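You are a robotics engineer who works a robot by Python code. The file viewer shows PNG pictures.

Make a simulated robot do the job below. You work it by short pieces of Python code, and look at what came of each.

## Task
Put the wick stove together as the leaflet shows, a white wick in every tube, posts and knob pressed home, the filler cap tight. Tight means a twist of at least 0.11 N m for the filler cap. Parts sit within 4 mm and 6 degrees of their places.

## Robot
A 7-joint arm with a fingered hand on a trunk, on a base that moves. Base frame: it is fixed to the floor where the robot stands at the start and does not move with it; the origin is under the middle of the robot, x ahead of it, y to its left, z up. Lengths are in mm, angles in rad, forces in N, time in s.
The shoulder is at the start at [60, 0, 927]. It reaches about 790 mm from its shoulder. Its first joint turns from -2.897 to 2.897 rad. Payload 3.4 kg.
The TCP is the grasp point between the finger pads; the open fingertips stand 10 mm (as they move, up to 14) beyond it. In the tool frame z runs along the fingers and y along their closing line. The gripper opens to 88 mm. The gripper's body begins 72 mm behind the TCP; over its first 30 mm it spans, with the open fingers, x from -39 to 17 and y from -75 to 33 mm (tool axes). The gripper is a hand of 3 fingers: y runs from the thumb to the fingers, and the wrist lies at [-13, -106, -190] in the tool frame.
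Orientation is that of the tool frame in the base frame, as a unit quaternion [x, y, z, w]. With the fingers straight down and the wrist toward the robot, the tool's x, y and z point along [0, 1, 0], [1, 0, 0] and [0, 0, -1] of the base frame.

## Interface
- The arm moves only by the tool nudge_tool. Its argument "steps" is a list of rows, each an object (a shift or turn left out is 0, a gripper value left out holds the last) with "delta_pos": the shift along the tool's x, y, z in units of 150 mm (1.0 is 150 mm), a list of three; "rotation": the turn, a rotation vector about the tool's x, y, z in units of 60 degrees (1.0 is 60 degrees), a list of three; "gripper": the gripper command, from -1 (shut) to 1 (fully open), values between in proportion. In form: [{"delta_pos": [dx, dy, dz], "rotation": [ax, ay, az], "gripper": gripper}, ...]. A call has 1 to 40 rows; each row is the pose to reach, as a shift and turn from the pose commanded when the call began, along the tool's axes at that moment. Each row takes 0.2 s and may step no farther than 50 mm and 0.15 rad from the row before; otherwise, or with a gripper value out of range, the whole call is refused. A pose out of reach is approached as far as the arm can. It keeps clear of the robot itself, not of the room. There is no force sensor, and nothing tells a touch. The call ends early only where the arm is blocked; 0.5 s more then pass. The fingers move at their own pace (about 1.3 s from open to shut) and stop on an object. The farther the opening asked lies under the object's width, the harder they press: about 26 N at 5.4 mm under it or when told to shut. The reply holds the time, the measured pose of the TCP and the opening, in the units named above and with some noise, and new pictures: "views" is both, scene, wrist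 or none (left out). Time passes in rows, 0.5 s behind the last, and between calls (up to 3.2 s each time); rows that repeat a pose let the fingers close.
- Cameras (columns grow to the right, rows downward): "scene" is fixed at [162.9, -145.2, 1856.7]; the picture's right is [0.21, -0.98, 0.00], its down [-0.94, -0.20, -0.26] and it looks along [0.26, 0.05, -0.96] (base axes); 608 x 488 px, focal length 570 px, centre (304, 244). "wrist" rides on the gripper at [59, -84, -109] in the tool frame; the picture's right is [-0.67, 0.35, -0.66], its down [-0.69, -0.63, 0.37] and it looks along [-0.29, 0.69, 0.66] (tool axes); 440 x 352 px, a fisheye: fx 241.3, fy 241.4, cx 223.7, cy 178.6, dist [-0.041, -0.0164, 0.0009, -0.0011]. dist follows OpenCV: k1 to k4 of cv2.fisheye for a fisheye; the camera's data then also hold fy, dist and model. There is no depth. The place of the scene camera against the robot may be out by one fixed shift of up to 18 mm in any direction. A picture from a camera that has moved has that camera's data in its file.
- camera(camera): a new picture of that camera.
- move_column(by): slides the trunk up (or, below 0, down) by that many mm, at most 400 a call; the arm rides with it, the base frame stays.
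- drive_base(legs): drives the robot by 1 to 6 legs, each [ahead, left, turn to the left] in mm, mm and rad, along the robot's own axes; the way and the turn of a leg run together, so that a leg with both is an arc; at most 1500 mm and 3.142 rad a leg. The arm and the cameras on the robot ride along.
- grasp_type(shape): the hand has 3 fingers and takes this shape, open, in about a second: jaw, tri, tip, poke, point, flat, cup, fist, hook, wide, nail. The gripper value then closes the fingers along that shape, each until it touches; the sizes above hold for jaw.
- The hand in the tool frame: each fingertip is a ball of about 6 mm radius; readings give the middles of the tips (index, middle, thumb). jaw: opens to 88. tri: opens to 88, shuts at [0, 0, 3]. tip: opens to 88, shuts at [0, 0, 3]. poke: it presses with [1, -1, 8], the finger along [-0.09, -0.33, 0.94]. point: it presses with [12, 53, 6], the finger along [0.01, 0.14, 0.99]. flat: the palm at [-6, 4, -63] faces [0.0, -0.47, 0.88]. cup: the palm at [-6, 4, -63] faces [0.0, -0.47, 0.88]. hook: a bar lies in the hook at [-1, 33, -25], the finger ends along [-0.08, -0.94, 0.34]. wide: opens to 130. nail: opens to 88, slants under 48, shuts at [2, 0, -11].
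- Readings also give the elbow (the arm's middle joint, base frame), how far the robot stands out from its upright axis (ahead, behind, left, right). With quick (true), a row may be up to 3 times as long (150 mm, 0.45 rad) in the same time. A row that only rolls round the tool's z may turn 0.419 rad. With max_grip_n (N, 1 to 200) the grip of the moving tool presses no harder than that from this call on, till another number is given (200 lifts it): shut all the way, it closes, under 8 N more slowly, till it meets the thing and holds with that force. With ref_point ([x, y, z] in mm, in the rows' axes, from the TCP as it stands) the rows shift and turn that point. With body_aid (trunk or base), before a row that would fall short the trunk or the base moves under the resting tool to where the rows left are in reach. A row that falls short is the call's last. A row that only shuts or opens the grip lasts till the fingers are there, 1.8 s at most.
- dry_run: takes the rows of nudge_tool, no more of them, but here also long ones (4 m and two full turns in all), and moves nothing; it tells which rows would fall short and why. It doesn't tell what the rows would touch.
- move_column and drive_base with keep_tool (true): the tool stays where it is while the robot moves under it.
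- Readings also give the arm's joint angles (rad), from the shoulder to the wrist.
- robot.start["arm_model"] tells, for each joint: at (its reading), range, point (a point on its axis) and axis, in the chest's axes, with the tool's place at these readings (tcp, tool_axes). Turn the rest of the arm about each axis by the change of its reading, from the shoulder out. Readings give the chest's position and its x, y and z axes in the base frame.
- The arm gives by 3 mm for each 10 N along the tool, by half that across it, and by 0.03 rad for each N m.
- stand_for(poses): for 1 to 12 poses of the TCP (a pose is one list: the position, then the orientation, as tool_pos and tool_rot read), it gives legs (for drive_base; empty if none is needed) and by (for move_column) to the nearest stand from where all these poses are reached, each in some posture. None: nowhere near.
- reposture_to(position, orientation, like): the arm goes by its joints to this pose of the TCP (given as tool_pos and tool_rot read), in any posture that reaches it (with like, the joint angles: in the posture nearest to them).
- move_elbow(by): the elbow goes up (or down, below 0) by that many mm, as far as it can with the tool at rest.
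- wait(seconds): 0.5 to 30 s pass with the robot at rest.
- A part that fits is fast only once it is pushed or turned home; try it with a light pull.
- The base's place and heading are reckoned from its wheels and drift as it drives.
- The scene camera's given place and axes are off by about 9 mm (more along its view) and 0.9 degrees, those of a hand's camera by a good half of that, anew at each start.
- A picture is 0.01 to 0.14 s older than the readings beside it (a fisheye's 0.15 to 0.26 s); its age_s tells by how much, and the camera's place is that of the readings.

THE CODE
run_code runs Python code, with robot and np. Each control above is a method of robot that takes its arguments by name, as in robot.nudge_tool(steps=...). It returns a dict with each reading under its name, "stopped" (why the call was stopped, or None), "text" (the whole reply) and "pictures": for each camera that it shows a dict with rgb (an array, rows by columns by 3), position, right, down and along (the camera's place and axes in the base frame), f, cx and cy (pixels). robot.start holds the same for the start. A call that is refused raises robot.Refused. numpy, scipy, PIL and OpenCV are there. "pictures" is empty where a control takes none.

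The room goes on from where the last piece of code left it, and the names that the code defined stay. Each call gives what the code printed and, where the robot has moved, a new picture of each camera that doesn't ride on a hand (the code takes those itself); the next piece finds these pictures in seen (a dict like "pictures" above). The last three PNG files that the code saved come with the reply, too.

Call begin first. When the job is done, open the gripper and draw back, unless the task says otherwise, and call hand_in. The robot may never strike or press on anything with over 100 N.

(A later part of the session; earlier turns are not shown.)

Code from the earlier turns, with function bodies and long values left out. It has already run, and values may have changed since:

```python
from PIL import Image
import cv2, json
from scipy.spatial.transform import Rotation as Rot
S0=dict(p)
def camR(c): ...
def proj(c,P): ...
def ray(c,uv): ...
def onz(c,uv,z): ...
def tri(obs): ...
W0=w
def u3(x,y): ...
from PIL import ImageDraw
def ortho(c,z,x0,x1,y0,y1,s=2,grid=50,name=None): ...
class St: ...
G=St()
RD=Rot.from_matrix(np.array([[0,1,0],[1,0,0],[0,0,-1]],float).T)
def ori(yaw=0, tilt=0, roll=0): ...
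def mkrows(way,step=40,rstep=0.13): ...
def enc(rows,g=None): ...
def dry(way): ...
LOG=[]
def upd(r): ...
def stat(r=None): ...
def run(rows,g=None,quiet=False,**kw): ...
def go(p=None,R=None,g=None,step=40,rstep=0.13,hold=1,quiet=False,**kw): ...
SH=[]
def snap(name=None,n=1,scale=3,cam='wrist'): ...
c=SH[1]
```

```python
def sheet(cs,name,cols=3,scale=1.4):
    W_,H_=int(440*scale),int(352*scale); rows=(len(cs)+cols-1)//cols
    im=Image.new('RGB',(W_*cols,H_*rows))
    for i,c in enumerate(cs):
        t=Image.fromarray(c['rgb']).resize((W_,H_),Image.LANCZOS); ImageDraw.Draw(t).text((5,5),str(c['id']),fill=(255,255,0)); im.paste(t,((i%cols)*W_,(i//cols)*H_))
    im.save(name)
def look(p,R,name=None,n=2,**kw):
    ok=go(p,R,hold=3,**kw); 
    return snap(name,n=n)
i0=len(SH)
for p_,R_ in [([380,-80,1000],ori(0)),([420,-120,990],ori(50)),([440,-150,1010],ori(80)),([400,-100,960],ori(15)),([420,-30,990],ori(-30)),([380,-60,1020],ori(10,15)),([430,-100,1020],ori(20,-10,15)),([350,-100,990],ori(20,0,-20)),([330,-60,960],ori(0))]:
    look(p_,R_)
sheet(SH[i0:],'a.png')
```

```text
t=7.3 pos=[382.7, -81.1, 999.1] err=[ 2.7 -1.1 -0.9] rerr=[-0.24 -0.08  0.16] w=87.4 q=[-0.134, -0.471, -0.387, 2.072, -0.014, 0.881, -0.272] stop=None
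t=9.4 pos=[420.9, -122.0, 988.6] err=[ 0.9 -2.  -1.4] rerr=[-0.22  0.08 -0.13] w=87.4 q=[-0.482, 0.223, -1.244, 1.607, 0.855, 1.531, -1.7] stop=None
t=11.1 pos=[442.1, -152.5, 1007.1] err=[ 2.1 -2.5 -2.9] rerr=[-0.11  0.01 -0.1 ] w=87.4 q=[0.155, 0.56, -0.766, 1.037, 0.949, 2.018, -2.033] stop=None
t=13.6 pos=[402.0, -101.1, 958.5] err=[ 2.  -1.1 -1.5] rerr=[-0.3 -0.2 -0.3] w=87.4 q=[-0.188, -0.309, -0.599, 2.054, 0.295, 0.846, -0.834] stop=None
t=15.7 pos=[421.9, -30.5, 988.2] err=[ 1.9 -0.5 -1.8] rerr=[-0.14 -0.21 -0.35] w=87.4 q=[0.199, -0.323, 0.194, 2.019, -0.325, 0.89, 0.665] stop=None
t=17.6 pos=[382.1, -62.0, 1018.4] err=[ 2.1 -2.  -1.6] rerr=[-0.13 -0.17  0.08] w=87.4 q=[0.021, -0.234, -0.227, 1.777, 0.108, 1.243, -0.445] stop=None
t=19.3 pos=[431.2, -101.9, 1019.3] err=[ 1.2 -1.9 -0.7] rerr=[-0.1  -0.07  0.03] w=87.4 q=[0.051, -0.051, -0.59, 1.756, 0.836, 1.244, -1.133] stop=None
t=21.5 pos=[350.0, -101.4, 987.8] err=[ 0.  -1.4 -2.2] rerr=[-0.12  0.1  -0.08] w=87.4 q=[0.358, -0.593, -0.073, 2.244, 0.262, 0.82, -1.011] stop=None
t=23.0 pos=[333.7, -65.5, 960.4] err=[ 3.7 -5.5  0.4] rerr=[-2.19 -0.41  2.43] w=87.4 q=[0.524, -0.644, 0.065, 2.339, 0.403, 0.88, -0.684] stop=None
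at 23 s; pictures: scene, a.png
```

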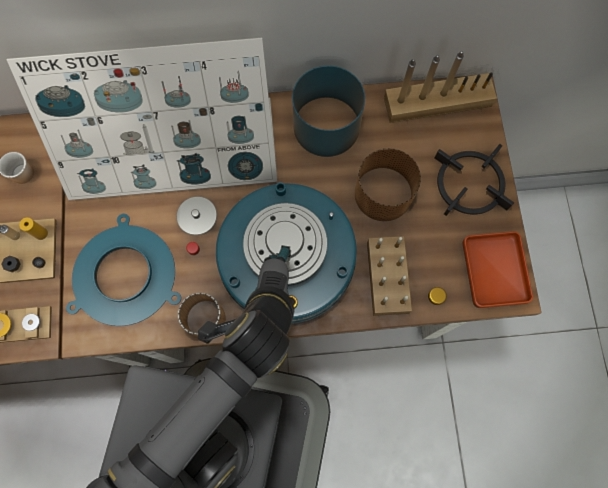

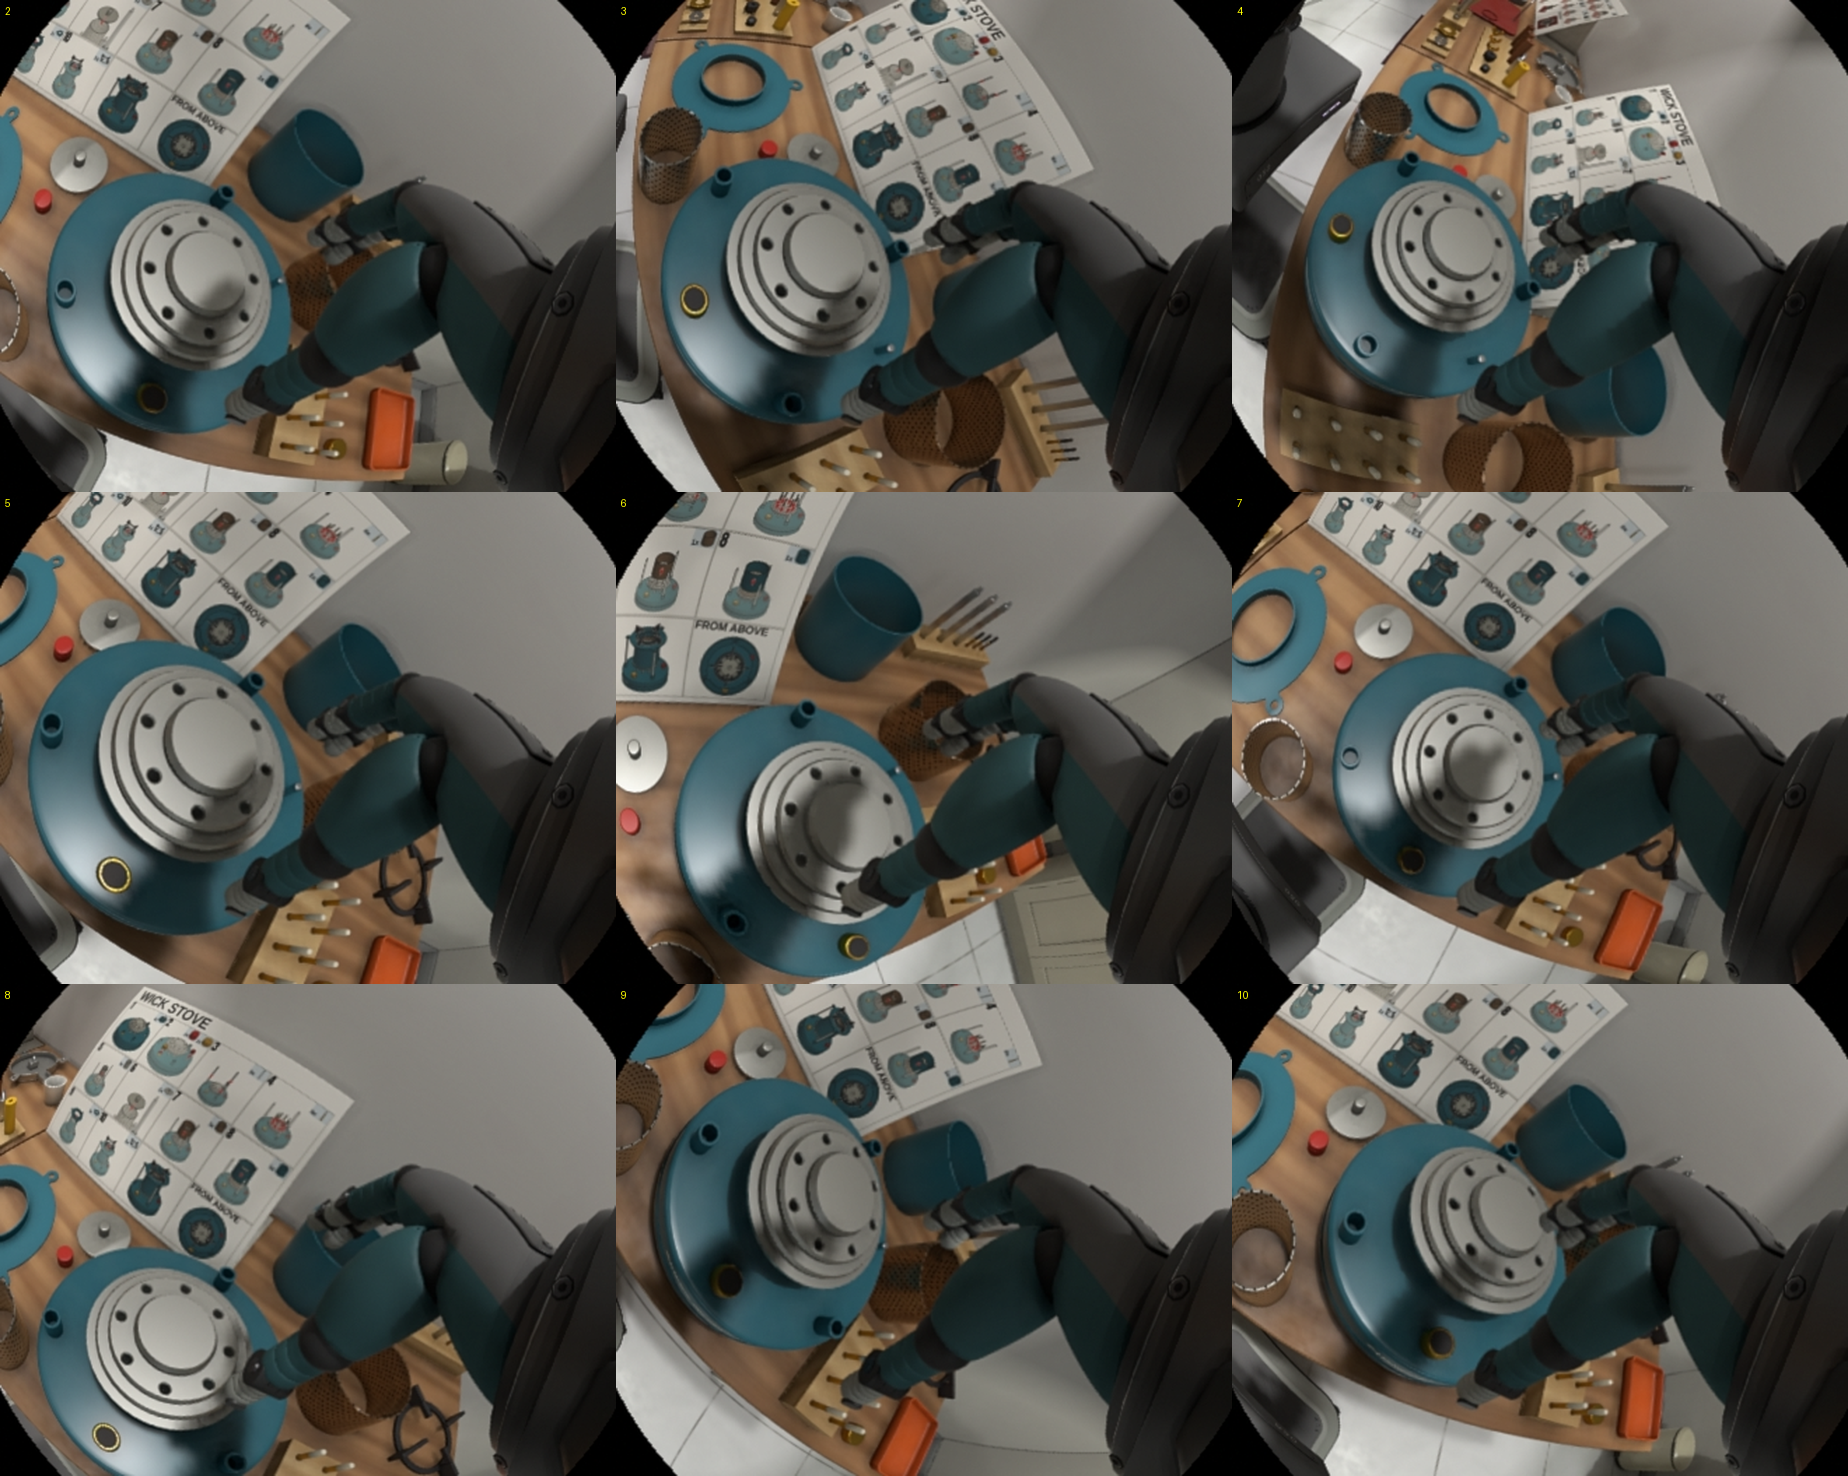

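```python
go([420,-80,1020],ori(15))
from scipy import ndimage as ndi
from scipy.optimize import least_squares
hs=[(878,649),(925,685),(930,743),(892,789),(830,794),(783,757),(779,697),(819,654)]
H0=np.array([onz(S0,u3(*h),888) for h in hs]); print(H0)
def gray(c): return c['rgb'].astype(float).mean(2)
def darkblobs(c):
    g=gray(c); bg=ndi.grey_closing(g,size=(17,17)); bg=ndi.gaussian_filter(bg,1)
    rel=g/np.maximum(bg,1); m=(rel<0.55)&(bg>60)
    lab,n=ndi.label(m); out=[]
    for i,s in enumerate(ndi.find_objects(lab)):
        mm=lab==i+1; a=mm.sum()
        if a<8 or a>200: continue
        h_,w_=s[0].stop-s[0].start,s[1].stop-s[1].start
        if max(h_,w_)>2.2*min(h_,w_) or a<0.5*h_*w_: continue
        md=ndi.binary_dilation(mm,iterations=1); wt=np.clip((0.85-rel)/0.45,0,1)*md
        y,x=ndi.center_of_mass(wt); out.append((x,y,a))
    return np.array(out)
OBS={}
for c in [W0]+SH:
    if 'id' not in c: c['id']=-1
    b=darkblobs(c); uv=proj(c,H0)
    best=None
    for j in range(len(b)):
        for k in range(8):
            off=b[j,:2]-uv[k]
            if np.linalg.norm(off)>15: continue
            d=np.linalg.norm((uv+off)[:,None]-b[None,:,:2],axis=2); sc=np.minimum(d.min(1),4).sum()
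            if best is None or sc<best[0]: best=(sc,off,d)
    if best is None: continue
    d=best[2]; o={k:b[d[k].argmin(),:2] for k in range(8) if d[k].min()<3.5}
    OBS[c['id']]=o; print(c['id'],len(o),best[1],round(best[0],1))
```

```text
t=24.2 pos=[423.9, -80.0, 1022.7] err=[3.9 0.  2.7] rerr=[-2.27 -0.14  2.09] w=87.4 q=[0.426, -0.211, 0.01, 1.81, 0.436, 1.056, -0.846] stop=None
[[ 467.09  -59.59  888.  ]
 [ 450.98  -91.54  888.  ]
 [ 416.83 -101.69  888.  ]
 [ 385.14  -85.71  888.  ]
 [ 374.76  -51.07  888.  ]
 [ 390.75  -19.3   888.  ]
 [ 425.9    -8.7   888.  ]
 [ 456.78  -25.92  888.  ]]
-1 3 [ 0.25 -0.47] 22.6
0 8 [ 0.13 -2.14] 15.1
1 7 [-1.18 -3.39] 17.5
2 5 [-2.44 -5.67] 21.3
3 6 [2.62 0.62] 20.0
4 8 [-1.32  4.99] 11.1
5 3 [-0.96 -2.61] 23.3
6 5 [-7.11 -8.82] 20.8
7 7 [-1.78 -4.84] 17.6
8 5 [ 0.66 -4.05] 19.6
9 7 [-1.55 -1.49] 19.0
10 4 [-2.63 -7.4 ] 23.2
at 24 s; pictures: scene
```

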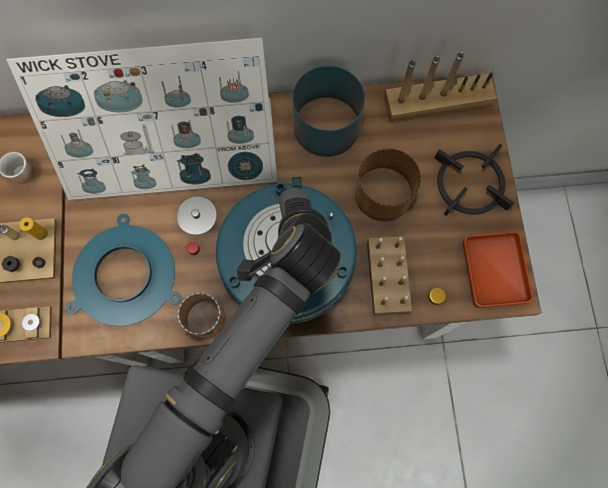

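```python
def sync(): G.p,G.R=G.mp.copy(),G.mR
sync()
# nominal camera in tool frame
Ts=[];Rs=[]
for c in SH[2:]:
    mp,mR=c['meas']; Ts.append(mR.inv().apply(c['position']-mp)); Rs.append((mR.inv()*Rot.from_matrix(camR(c))))
print(np.array(Ts)); CT=np.mean(Ts,0); CR=Rot.concatenate(Rs).mean(); print(CT,CR.as_matrix().T)
def corr(c,x):
    d=dict(c); R=camR(c); d['position']=c['position']+R@x[:3]; R2=R@Rot.from_rotvec(x[3:6]).as_matrix()
    d['right'],d['down'],d['along']=R2.T
    if len(x)>6:
        d['f']=c['f']*(1+x[6]); d['fy']=c['fy']*(1+x[6]); d['cx']=c['cx']+x[7]; d['cy']=c['cy']+x[8]
    return d
ALL={c['id']:c for c in [W0]+SH}
BL={i:darkblobs(c) for i,c in ALL.items()}
def ring(q): 
    a=q[4]-np.arange(8)*np.pi/4; return np.c_[q[0]+q[3]*np.cos(a),q[1]+q[3]*np.sin(a),np.full(8,q[2])]
x=np.r_[np.zeros(6),421,-55,888,46.5,-0.09]
def res(x):
    H=ring(x[6:]); r=[]
    for i,o in OBS.items():
        uv=proj(corr(ALL[i],x[:6]),H)
        for k,v in o.items(): r+=list(uv[k]-v)
    return np.r_[r,x[:3]/10,x[3:6]/0.02]
for it in range(4):
    s=least_squares(res,x,loss='soft_l1',f_scale=0.5); x=s.x
    for i in OBS:
        uv=proj(corr(ALL[i],x[:6]),ring(x[6:])); b=BL[i]; d=np.linalg.norm(uv[:,None]-b[None,:,:2],axis=2)
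        OBS[i]={k:b[d[k].argmin(),:2] for k in range(8) if d[k].min()<(4 if it<2 else 1.5)}
    print(x[:3],np.degrees(x[3:6]),x[6:],np.sqrt(np.mean(s.fun**2)),sum(len(o) for o in OBS.values()))
for i,o in OBS.items():
    uv=proj(corr(ALL[i],x[:6]),ring(x[6:])); e=np.array([uv[k]-v for k,v in o.items()]); print(i,len(o),e.mean(0),e.std(0))
```

```text
[[  59.08  -84.88 -109.67]
 [  58.25  -84.57 -109.16]
 [  59.3   -84.63 -111.14]
 [  58.01  -85.07 -110.43]
 [  58.19  -83.55 -108.69]
 [  59.51  -84.22 -109.43]
 [  60.01  -84.65 -109.67]
 [  57.49  -83.14 -110.56]
 [  58.45  -84.53 -111.55]]
[  58.7   -84.36 -110.03] [[-0.67  0.35 -0.66]
 [-0.69 -0.63  0.37]
 [-0.28  0.7   0.66]]
[ 5.66 -0.98 -2.93] [-0.43  0.58 -0.01] [432.4  -56.39 885.08  46.21  -0.09] 0.48963089468364934 88
[ 5.04 -1.38 -2.88] [-0.51  0.67 -0.05] [432.48 -56.36 884.7   46.27  -0.09] 0.49886563511491905 88
[ 5.04 -1.38 -2.88] [-0.51  0.67 -0.05] [432.48 -56.36 884.7   46.27  -0.09] 0.4988654157549847 85
[ 4.88 -1.1  -2.97] [-0.46  0.7  -0.04] [432.44 -56.4  884.67  46.3   -0.09] 0.46546475012048627 85
-1 3 [ 0.21 -0.6 ] [0.17 0.08]
0 8 [-0.49 -0.04] [0.16 0.21]
1 6 [0.26 1.19] [0.26 0.17]
2 8 [0.17 0.65] [0.1  0.22]
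3 8 [ 0.1  -0.08] [0.29 0.21]
4 8 [0.3  0.06] [0.07 0.1 ]
5 8 [-0.41 -0.45] [0.22 0.18]
6 6 [ 0.3  -0.68] [0.26 0.4 ]
7 8 [ 0.21 -0.31] [0.1  0.15]
8 8 [-0.23 -0.2 ] [0.22 0.06]
9 8 [-0.69  0.28] [0.23 0.24]
10 6 [0.21 0.46] [0.1  0.14]
at 24 s; pictures: none, as the robot has not moved
```

```python
def fromtool(c):
    d=dict(c); mp,mR=c['meas']; d['position']=mp+mR.apply(CT); R=(mR*CR).as_matrix(); d['right'],d['down'],d['along']=R.T; return d
ids=[i for i in OBS if i>=2]
for nm,fn in(('given',lambda c:c),('tool',fromtool)):
    def res2(x):
        H=ring(x[6:]); r=[]
        for i in ids:
            uv=proj(corr(fn(ALL[i]),x[:6]),H)
            for k,v in OBS[i].items(): r+=list(uv[k]-v)
        return np.r_[r,x[:3]/10,x[3:6]/0.02]
    s=least_squares(res2,x); print(nm,s.x[:3],np.degrees(s.x[3:6]),s.x[6:],np.sqrt(np.mean(s.fun**2)))
for c in SH[2:]:
    mp,mR=c['meas']; print(c['id'],mR.inv().apply(c['position']-mp)-CT,np.degrees(((mR*CR).inv()*Rot.from_matrix(camR(c))).as_rotvec()), c['position']-mp-mR.apply(CT))
for p_,R_ in [([420,-100,1020],ori(15)),([420,-100,1000],ori(15)),([421,-100,1000],ori(15)),([422,-100,1000],ori(15)),([422,-100,1000],ori(15)),([440,-100,1000],ori(15))]:
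    sync(); rows=mkrows([(p_,R_)]); rows+=[rows[-1]]*2
    r=robot.nudge_tool(steps=enc(rows),views='wrist'); upd(r); c=r['pictures']['wrist']
    print(G.mp,np.degrees((G.mR*R_.inv()).as_rotvec()),G.mR.inv().apply(c['position']-G.mp), robot.camera(camera='wrist')['pictures']['wrist']['position']-c['position'])
sync()
```

```text
given [ 4.24 -3.34 -2.03] [-0.82  1.    0.08] [432.88 -56.2  886.43  45.98  -0.1 ] 0.3844983602535571
tool [ 5.39  2.08 -2.85] [-0.16  0.33  0.64] [432.46 -56.44 881.63  46.71  -0.1 ] 0.518579538252161
2 [ 0.38 -0.52  0.36] [-0.03 -0.04 -0.07] [-0.52  0.37 -0.36]
3 [-0.44 -0.21  0.87] [ 0.13  0.06 -0.09] [ 0.2  -0.45 -0.87]
4 [ 0.6  -0.27 -1.11] [0.   0.02 0.05] [-0.64 -0.16  1.11]
5 [-0.69 -0.71 -0.39] [ 0.12  0.08 -0.05] [-0.52 -0.84  0.39]
6 [-0.51  0.81  1.34] [-0.02 -0.05 -0.12] [ 0.44 -0.86 -1.34]
7 [0.81 0.14 0.61] [-0.11 -0.02  0.03] [-0.16  0.8  -0.62]
8 [ 1.31 -0.29  0.36] [-0.03 -0.08  0.03] [-0.73  1.18 -0.06]
9 [-1.21  1.22 -0.53] [0.03 0.11 0.1 ] [ 1.48 -0.48  0.91]
10 [-0.25 -0.17 -1.52] [-0.09 -0.07  0.12] [-0.17 -0.2   1.53]
[ 420.5 -100.8 1020.5] [-0.14 -0.18  0.11] [  60.4   -83.91 -108.8 ] [0. 0. 0.]
[419.4 -98.9 998.8] [ 0.25 -0.05  0.11] [  56.94  -84.69 -111.44] [0. 0. 0.]
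[ 420.6 -101.  1000.8] [ 0.34 -0.12  0.11] [  58.11  -83.41 -108.99] [0. 0. 0.]
[ 422.1 -100.6 1000.1] [-0.34  0.12 -0.46] [  58.56  -83.81 -110.91] [0. 0. 0.]
[423.1 -99.4 999.1] [0.05 0.25 0.11] [  58.39  -84.27 -109.95] [0. 0. 0.]
[ 438.8  -98.5 1000.1] [ 0.11 -0.23  0.02] [  55.64  -83.8  -110.72] [0. 0. 0.]
at 29 s; pictures: scene
```

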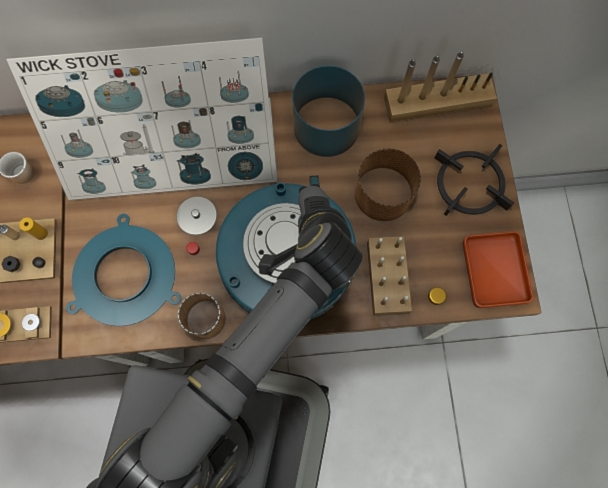

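```python
go([410,-100,990],ori(15),hold=3)
P0=G.p.copy(); rec=[]
for dx in [(0,0,0),(1,0,0),(2,0,0),(3,0,0),(3,1,0),(3,2,0),(3,3,0),(3,3,-1),(3,3,-2),(3,3,-3),(0,0,0)]:
    go(P0+dx,hold=3,quiet=True); c=snap(n=1); b=darkblobs(c); uv=proj(corr(c,x[:6]),ring(x[6:])); d=np.linalg.norm(uv[:,None]-b[None,:,:2],axis=2)
    e=np.array([uv[k]-b[d[k].argmin(),:2] for k in range(8) if d[k].min()<3])
    if not rec: c00=c
    rec.append(c)
    print(dx,'tool',G.mp-G.p,'cam',c['position']-c00['position']-dx,'rot',np.degrees((Rot.from_matrix(camR(c))*Rot.from_matrix(camR(c00)).inv()).as_rotvec()),np.degrees((G.mR*G.R.inv()).as_rotvec()),'pix',e.mean(0),len(e))
```

```text
t=29.4 pos=[410.0, -101.5, 990.8] err=[ 0.  -1.5  0.8] rerr=[-0.    0.    0.11] w=87.4 q=[0.442, -0.222, -0.061, 1.925, 0.501, 1.004, -0.946] stop=None
(0, 0, 0) tool [ 0.5 -1.9  0.8] cam [0. 0. 0.] rot [0. 0. 0.] [-0.09  0.07  0.11] pix [-0.74  0.75] 8
(1, 0, 0) tool [ 0.4 -2.2  1.2] cam [-1.1 -1.9 -0.5] rot [-0.11  0.02 -0.03] [-0.09  0.07  0.11] pix [-1.75 -1.98] 8
(2, 0, 0) tool [ 1.7 -1.3  0.6] cam [-0.9 -1.  -1.7] rot [-0.03  0.06 -0.06] [-0.09  0.07  0.11] pix [-0.34 -2.  ] 8
(3, 0, 0) tool [ 1.1 -0.9  0.5] cam [-1.5 -0.5 -1.8] rot [-0.03  0.06 -0.07] [-0.09  0.07  0.11] pix [ 0.08 -1.68] 8
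(3, 1, 0) tool [ 0.6 -2.   0.5] cam [-1.2 -0.9 -1.2] rot [-0.06  0.04  0.05] [-0.09  0.07  0.11] pix [-0.12 -1.51] 8
(3, 2, 0) tool [ 0.3 -0.2  0.5] cam [-0.4 -0.6 -0.7] rot [-0.06 -0.01 -0.01] [-0.09  0.07  0.11] pix [-1.01 -1.2 ] 8
(3, 3, 0) tool [ 0.2 -1.2  0.6] cam [-0.4 -1.6 -0.6] rot [-0.05 -0.01 -0.02] [-0.09  0.07  0.11] pix [-1.14 -1.21] 8
(3, 3, -1) tool [-0.4 -0.9  0.3] cam [-0.9 -0.4 -1.6] rot [0.02 0.04 0.07] [-0.09  0.07  0.11] pix [ 0.05 -1.18] 8
(3, 3, -2) tool [ 1.2 -0.5  0.9] cam [-0.2  0.5 -0.6] rot [ 0.    0.04 -0.  ] [-0.09  0.07  0.11] pix [-0.81 -0.5 ] 8
(3, 3, -3) tool [-0.2 -0.5 -0.2] cam [-0.5  0.7 -1.7] rot [-0.06  0.01  0.03] [-0.09  0.07  0.11] pix [-0.19 -0.07] 8
(0, 0, 0) tool [ 1.9  0.3 -0.3] cam [ 0.7 -0.1 -1.4] rot [-0.03  0.06 -0.01] [-0.09  0.07  0.11] pix [-0.58 -0.63] 8
at 39 s; pictures: scene
```

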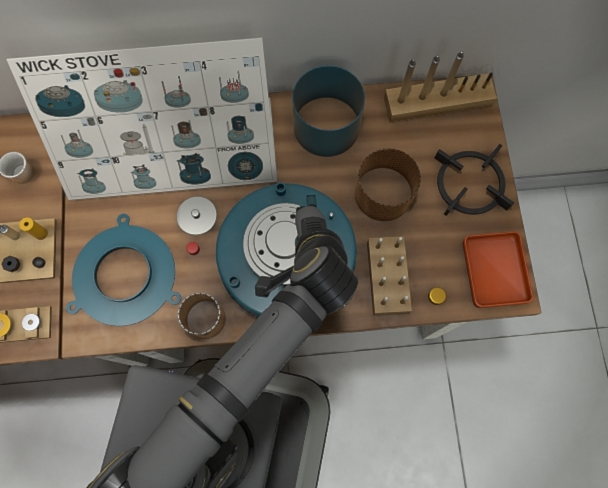

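```python
def fromcmd(c):
    d=dict(c); mp,mR=c['cmd']; d['position']=mp+mR.apply(CT); R=(mR*CR).as_matrix(); d['right'],d['down'],d['along']=R.T; return d
for c in rec:
    b=darkblobs(c); uv=proj(corr(fromcmd(c),x[:6]),ring(x[6:])); d=np.linalg.norm(uv[:,None]-b[None,:,:2],axis=2)
    e=np.array([uv[k]-b[d[k].argmin(),:2] for k in range(8) if d[k].min()<4]); print(c['cmd'][0]-P0,e.mean(0),len(e), c['rd']['joint angles'], c['rd']['chest position'])
```

```text
[0. 0. 0.] [1.48 0.84] 8 [0.442, -0.218, -0.061, 1.922, 0.501, 1.005, -0.946] [0.5, 1.0, 925.6]
[1. 0. 0.] [0.74 0.71] 8 [0.442, -0.216, -0.059, 1.92, 0.501, 1.004, -0.944] [0.6, 1.0, 925.6]
[2. 0. 0.] [1.18 0.09] 8 [0.44, -0.211, -0.058, 1.915, 0.501, 1.002, -0.942] [0.6, 1.0, 925.6]
[3. 0. 0.] [0.9  0.32] 8 [0.438, -0.209, -0.058, 1.915, 0.499, 1.002, -0.941] [0.5, 1.0, 925.6]
[3. 1. 0.] [1.28 0.39] 8 [0.438, -0.209, -0.056, 1.915, 0.499, 1.0, -0.939] [0.5, 1.0, 925.6]
[3. 2. 0.] [ 1.18 -0.09] 8 [0.436, -0.211, -0.052, 1.916, 0.497, 0.997, -0.934] [0.6, 1.0, 925.6]
[3. 3. 0.] [1.64 0.67] 8 [0.436, -0.211, -0.052, 1.916, 0.497, 0.997, -0.934] [0.5, 1.0, 925.6]
[ 3.  3. -1.] [1.12 0.03] 8 [0.435, -0.215, -0.052, 1.923, 0.499, 0.993, -0.934] [0.5, 1.0, 925.6]
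[ 3.  3. -2.] [ 0.7  -0.46] 8 [0.435, -0.215, -0.051, 1.927, 0.499, 0.99, -0.934] [0.5, 1.0, 925.6]
[ 3.  3. -3.] [0.82 0.31] 8 [0.435, -0.215, -0.052, 1.93, 0.501, 0.988, -0.937] [0.5, 1.0, 925.6]
[0. 0. 0.] [ 1.58 -0.16] 8 [0.438, -0.216, -0.059, 1.922, 0.501, 1.002, -0.944] [0.6, 1.0, 925.6]
at 39 s; pictures: none, as the robot has not moved
```

```python
XC=x[:6].copy()
cs=[corr(SH[i],XC) for i in (1,5,7,8,9)]
def cr(i,u,v,k=1.4,col=0,row=0): return np.array([(u-col*616+.5)/k-.5,(v-row*492+.5)/k-.5])
TR,e=tri([(cs[0],u3(805,155)),(cs[1],cr(5,410,532,row=1)),(cs[2],cr(7,1668,524,col=2,row=1)),(cs[3],cr(8,354,1100,row=2)),(cs[4],cr(9,1042,1064,col=1,row=2)),(corr(SH[3],XC),cr(3,1093,170,col=1))]); print(TR,e)
BLc,e=tri([(cs[0],u3(177,96)),(cs[1],cr(5,57,520,row=1)),(cs[2],cr(7,1308,523,col=2,row=1)),(cs[3],cr(8,47,1131,row=2)),(corr(SH[3],XC),cr(3,812,46,col=1)),(corr(SH[4],XC),cr(4,1529,113,col=2))]); print(BLc,e)
l=np.array([-0.297,0.955,0]); up=(TR-BLc)-((TR-BLc)@l)*l; print(up,(TR-BLc)@l); LH=np.linalg.norm(up); up/=LH; nl=np.cross(up,l); print(nl,LH)
HAND=np.array([[5,56,9],[-9,56,9],[0,-56,9],[20,62,-30],[-24,62,-30],[17,33,-100],[-39,33,-100],[-39,-75,-100],[17,-75,-100],[59,-84,-109]],float)
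for p_,R_ in [([470,60,930],ori(45,-15)),([450,150,950],ori(45,-15)),([420,250,960],ori(45,-15))]:
    print(((p_+R_.apply(HAND))-BLc)@nl, p_+R_.apply(CT), (R_*CR).apply([0,0,1]), dry([(p_,R_)]).split('\n')[0])
```

```text
[ 727.51   44.09 1027.98] [1.98, 1.57, 0.84, 1.0, 0.7, 0.57]
[455.11 377.13 778.21] [1.39, 3.34, 0.73, 1.19, 1.64, 1.28]
[153.91  47.96 249.76] -398.9555464441505
[-0.8  -0.25  0.54] 297.2728424883111
[112.65 107.17 175.44 142.98 125.78 208.72 186.83 249.26 271.16 299.22] [ 350.74   23.75 1014.45] [ 0.8   0.4  -0.46] every row is in reach
[117.08 111.61 179.88 147.42 130.22 213.16 191.27 253.7  275.59 303.66] [ 330.74  113.75 1034.45] [ 0.8   0.4  -0.46] every row is in reach
[121.63 116.15 184.42 151.96 134.76 217.7  195.81 258.24 280.13 308.2 ] [ 300.74  213.75 1044.45] [ 0.8   0.4  -0.46] every row is in reach
at 39 s; pictures: scene
```

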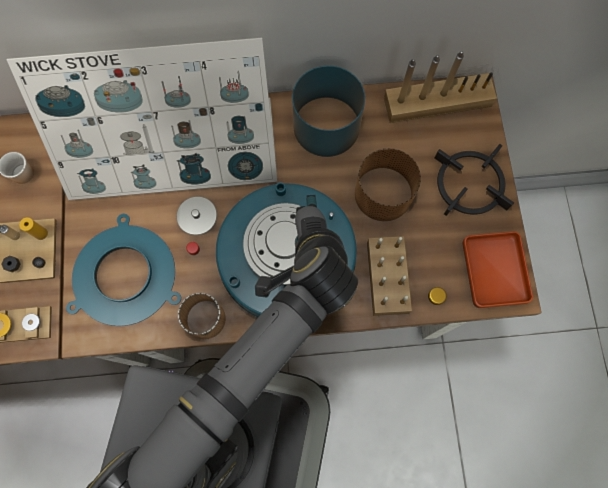

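```python
def rectify(c,O,ex,ey,a0,a1,b0,b1,s=4):
    A,B=np.meshgrid(a0+(np.arange(int((a1-a0)*s))+.5)/s,b0+(np.arange(int((b1-b0)*s))+.5)/s)
    P=O+A.ravel()[:,None]*ex+B.ravel()[:,None]*ey; uv=proj(c,P).astype(np.float32)
    return cv2.remap(c['rgb'],uv[:,0].reshape(A.shape),uv[:,1].reshape(A.shape),cv2.INTER_LANCZOS4)
TL=BLc+up*LH
go([470,0,990],ori(15))
L=[]
for p_,R_ in [([540,30,950],ori(15,0)),([510,130,950],ori(15,0)),([490,230,980],ori(20,-10))]:
    print((((p_+R_.apply(HAND))-BLc)@nl).min()); L.append(look(p_,R_,n=4))
for c,nm in zip(L,'abc'): Image.fromarray(rectify(corr(c,XC),TL,-l,-up,-10,410,-5,305,4)).save(nm+'.png')
```

```text
t=40.7 pos=[470.6, -1.3, 990.6] err=[ 0.6 -1.3  0.6] rerr=[-0.07 -0.09 -0.05] w=87.4 q=[0.326, -0.127, 0.18, 1.836, 0.347, 0.853, -0.557] stop=None
59.61338613666963
t=42.3 pos=[540.7, 28.5, 949.6] err=[ 0.7 -1.5 -0.4] rerr=[-0.07 -0.09  0.11] w=87.4 q=[0.25, 0.152, 0.246, 1.658, 0.199, 0.719, -0.391] stop=None
58.731189536728856
t=43.6 pos=[510.7, 129.2, 950.1] err=[ 0.7 -0.8  0.1] rerr=[-0.23 -0.11  0.11] w=87.4 q=[0.054, 0.075, 0.318, 1.752, -0.033, 0.67, 0.012] stop=None
70.6699730194309
t=44.9 pos=[489.9, 229.6, 980.3] err=[-0.1 -0.4  0.3] rerr=[-0.2  -0.01  0.02] w=87.4 q=[-0.098, 0.024, 0.417, 1.78, -0.248, 0.539, 0.318] stop=None
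at 45 s; pictures: scene, a.png, b.png, c.png
```

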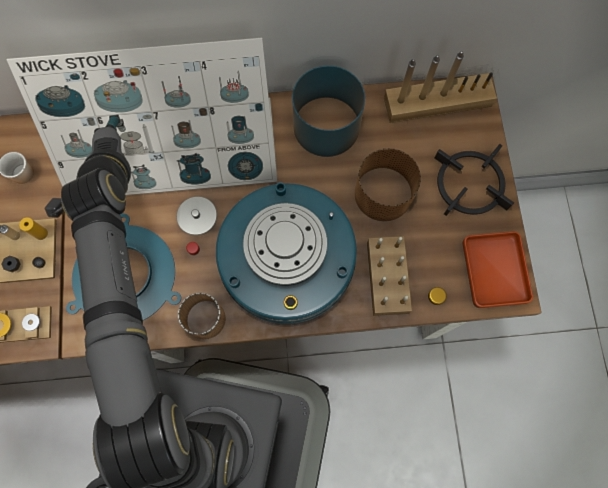

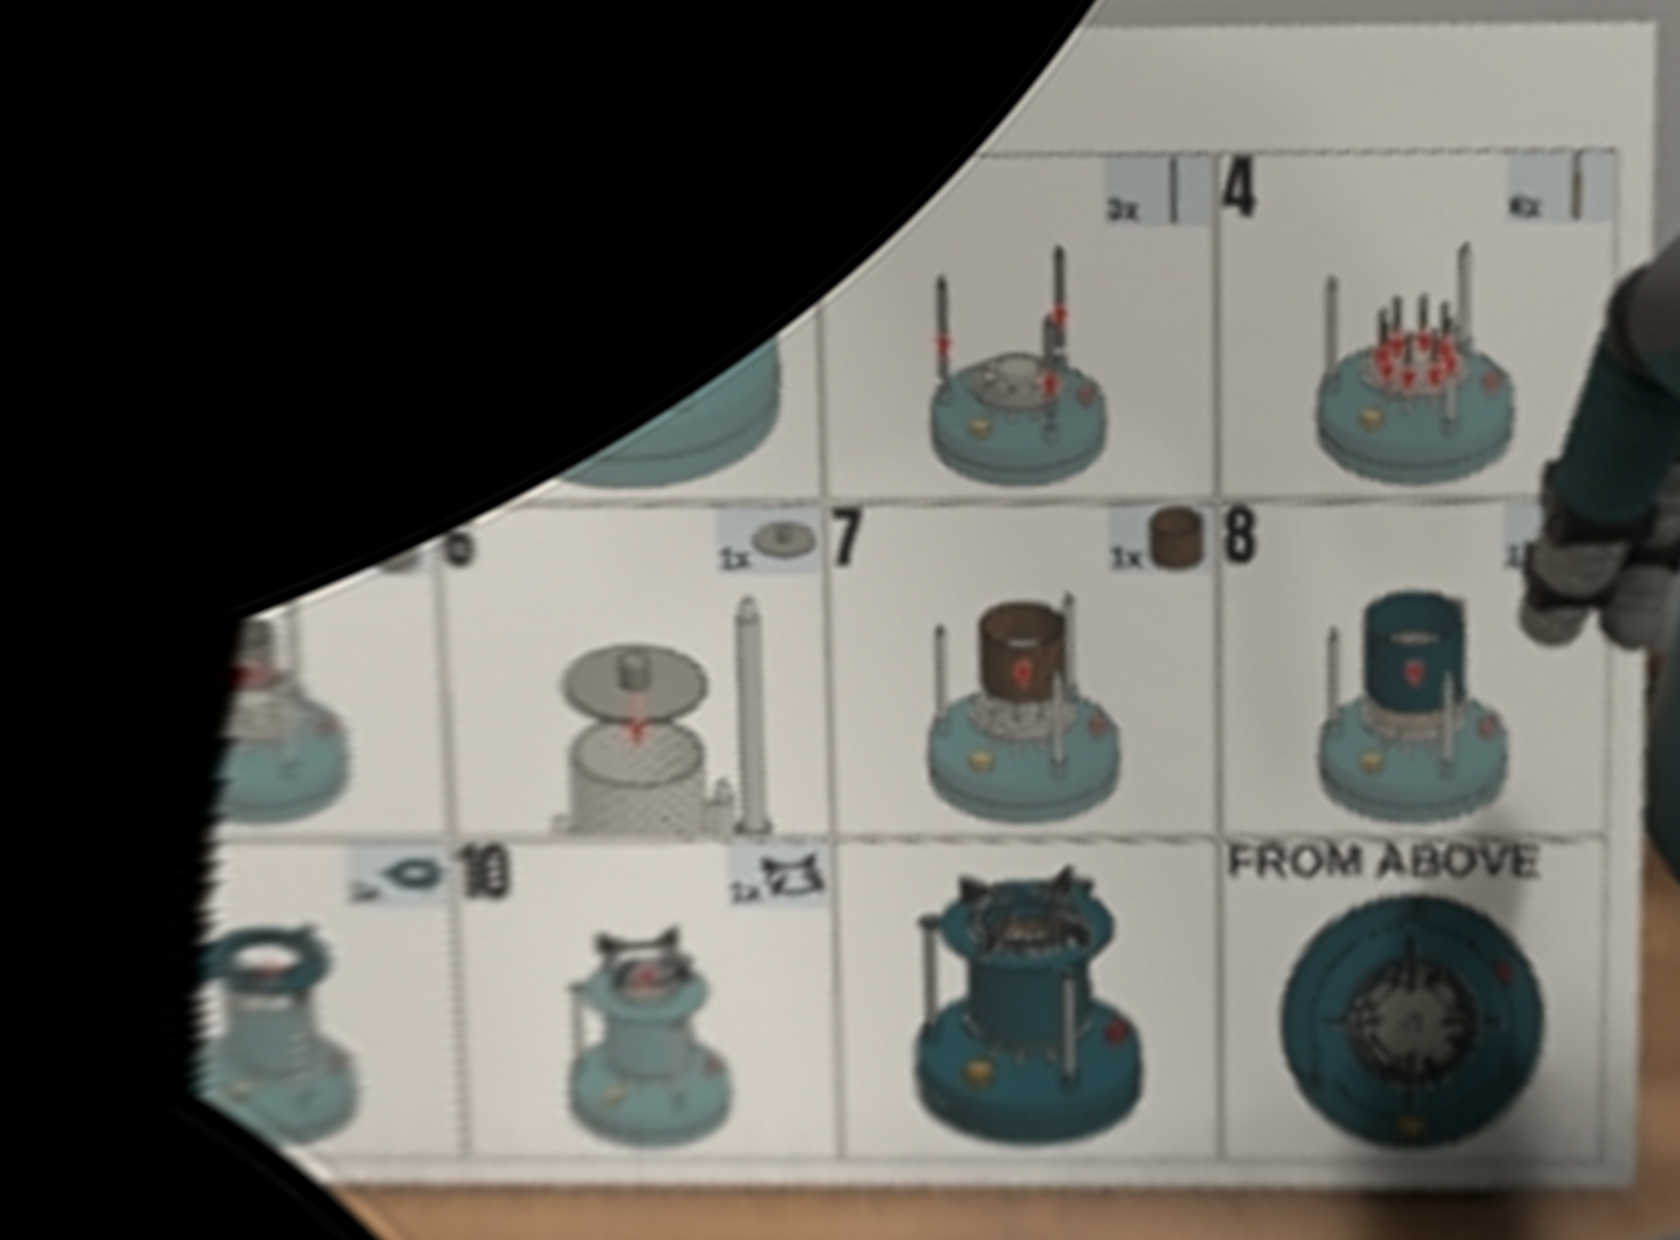

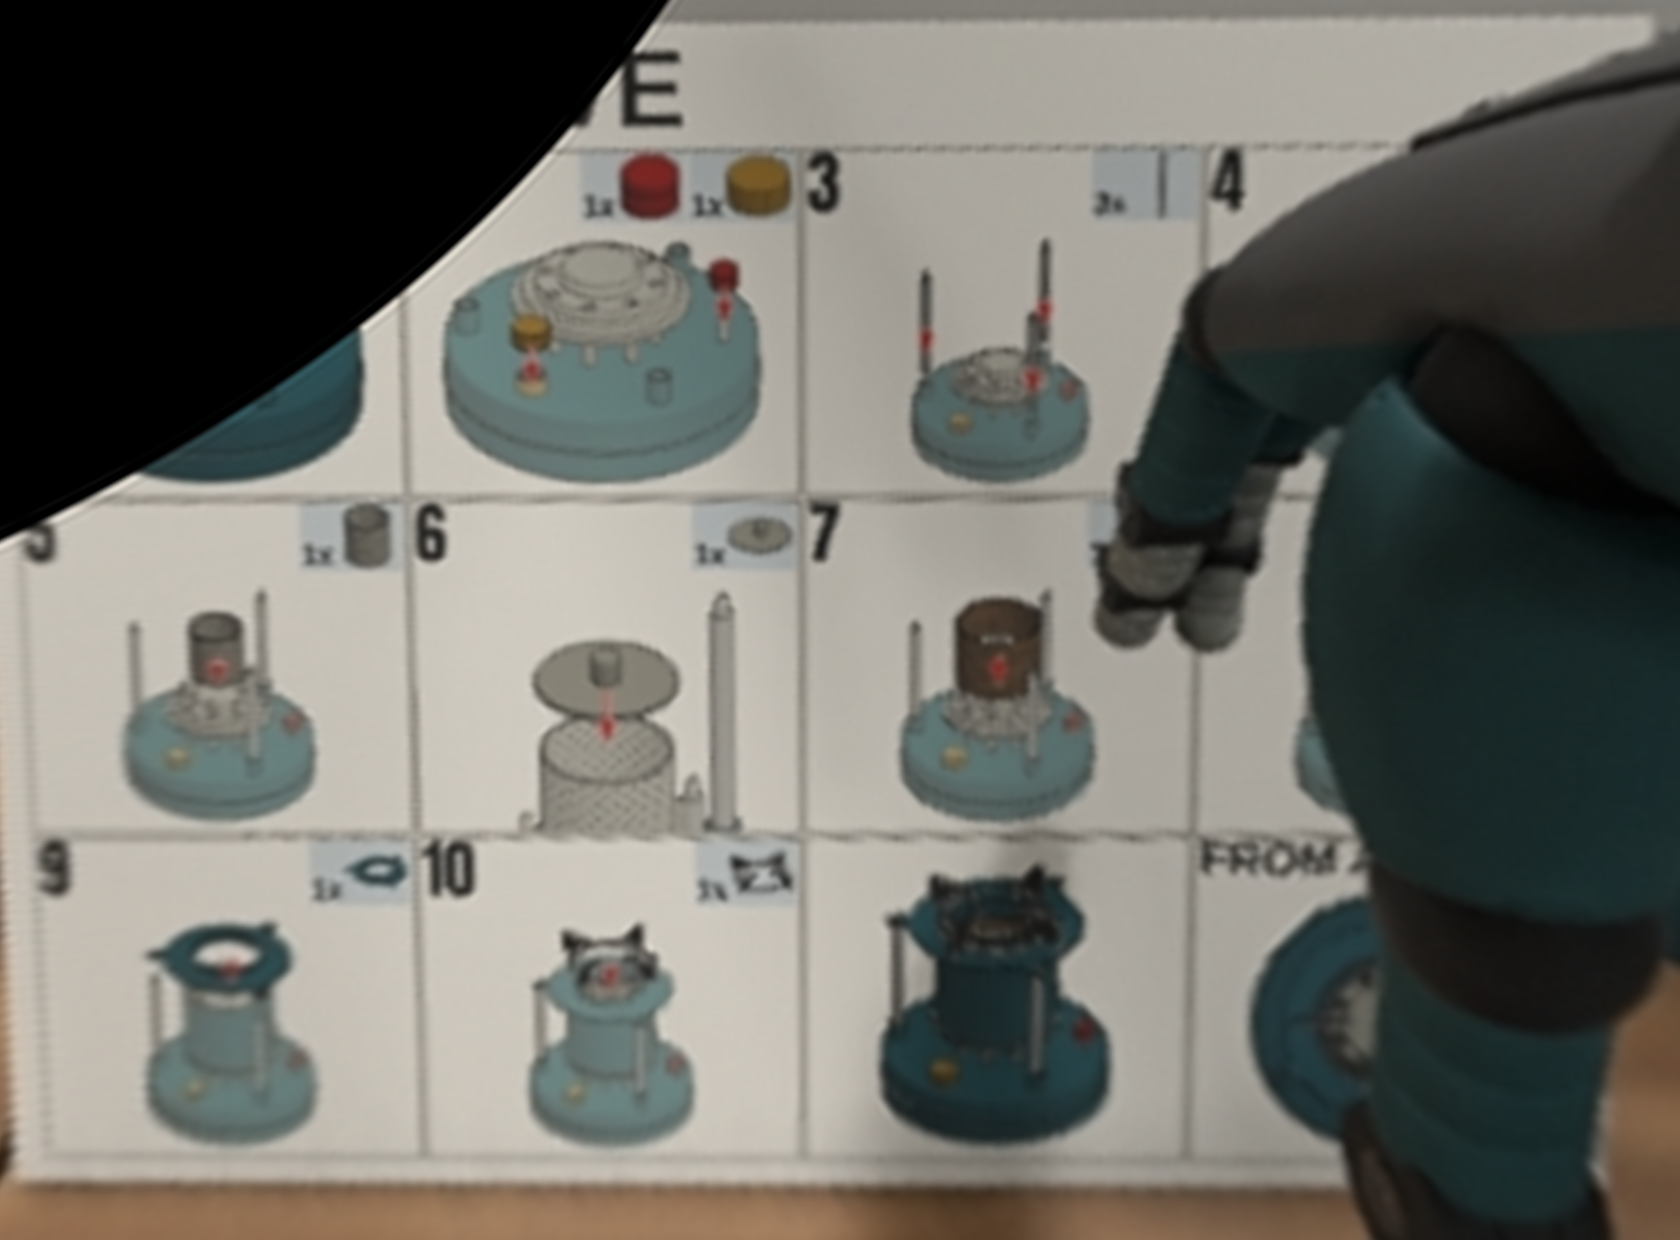

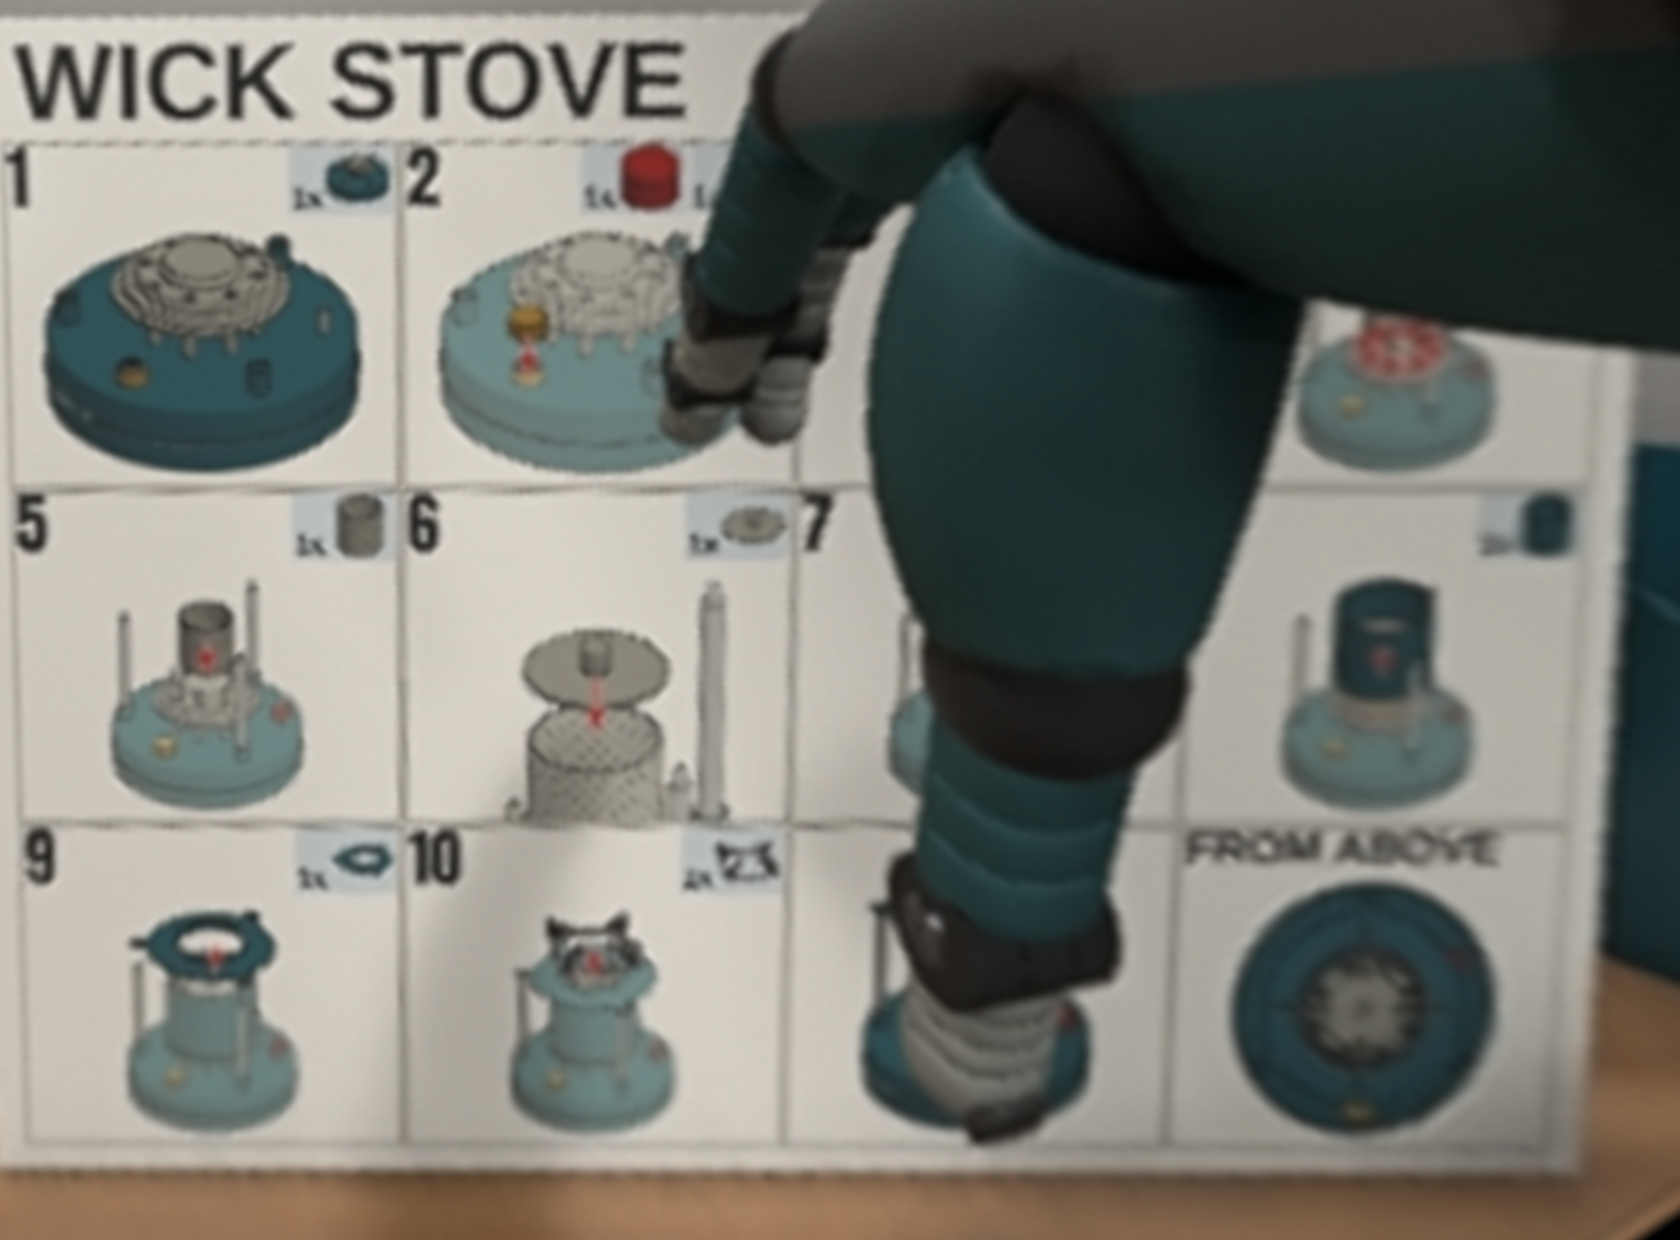

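```python
i0=len(SH)
for p_,R_ in [([400,230,930],ori(10)),([350,200,900],ori(50)),([400,110,900],ori(30)),([380,100,920],ori(80)),([420,150,900],ori(-20)),([360,170,950],ori(-40))]:
    print((((p_+R_.apply(HAND))-BLc)@nl).min(), dry([(p_,R_)]).split('\n')[0])
```

```text
111.16859897617881 every row is in reach
146.03646692576646 every row is in reach
124.48521104100485 every row is in reach
173.15542166157582 every row is in reach
106.03367479287184 every row is in reach
187.31918320378202 every row is in reach
at 45 s; pictures: scene
```

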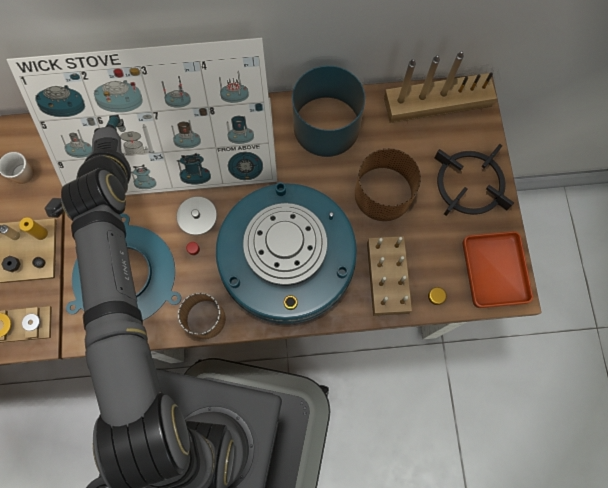

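```python
def look(p,R,name=None,n=2,**kw):
    ok=go(p,R,hold=3,**kw)
    if np.linalg.norm(G.mp-G.p)>4.5 or (G.mR*G.R.inv()).magnitude()>0.015: print('resync'); sync()
    return snap(name,n=n)
i0=len(SH)
for p_,R_ in [([400,230,930],ori(10)),([370,200,920],ori(50)),([420,110,920],ori(30)),([400,100,930],ori(80)),([430,150,920],ori(-10)),([380,170,950],ori(-30))]:
    look(p_,R_)
sheet(SH[i0:],'a.png')
```

```text
t=46.2 pos=[400.7, 231.4, 927.4] err=[ 0.7  1.4 -2.6] rerr=[-0.15 -0.18 -0.18] w=87.4 q=[-0.157, -0.126, 0.504, 2.018, -0.379, 0.689, 0.73] stop=None
t=48.1 pos=[370.5, 200.3, 920.8] err=[0.5 0.3 0.8] rerr=[-0.19 -0.18  0.12] w=87.4 q=[-0.382, -0.236, 0.028, 2.168, 0.457, 0.665, -0.749] stop=None
t=49.4 pos=[421.2, 109.7, 917.6] err=[ 1.2 -0.3 -2.4] rerr=[ 0.04 -0.16 -0.  ] w=87.4 q=[-0.218, -0.22, -0.052, 2.161, 0.354, 0.616, -0.59] stop=None
t=51.5 pos=[402.6, 98.8, 930.5] err=[ 2.6 -1.2  0.5] rerr=[-0.27 -0.44  0.24] w=87.4 q=[-0.293, -0.021, -0.312, 1.918, 0.677, 1.213, -1.656] stop=None
t=54.8 pos=[430.4, 150.4, 920.8] err=[0.4 0.4 0.8] rerr=[-0.26 -0.22  0.02] w=87.4 q=[0.068, -0.138, 0.56, 2.054, -0.485, 0.742, 0.965] stop=None
t=56.1 pos=[378.5, 169.6, 949.2] err=[-1.5 -0.4 -0.8] rerr=[-0.3  -0.17  0.1 ] w=87.4 q=[0.044, -0.194, 0.726, 1.983, -0.536, 1.115, 1.403] stop=None
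at 56 s; pictures: scene, a.png
```

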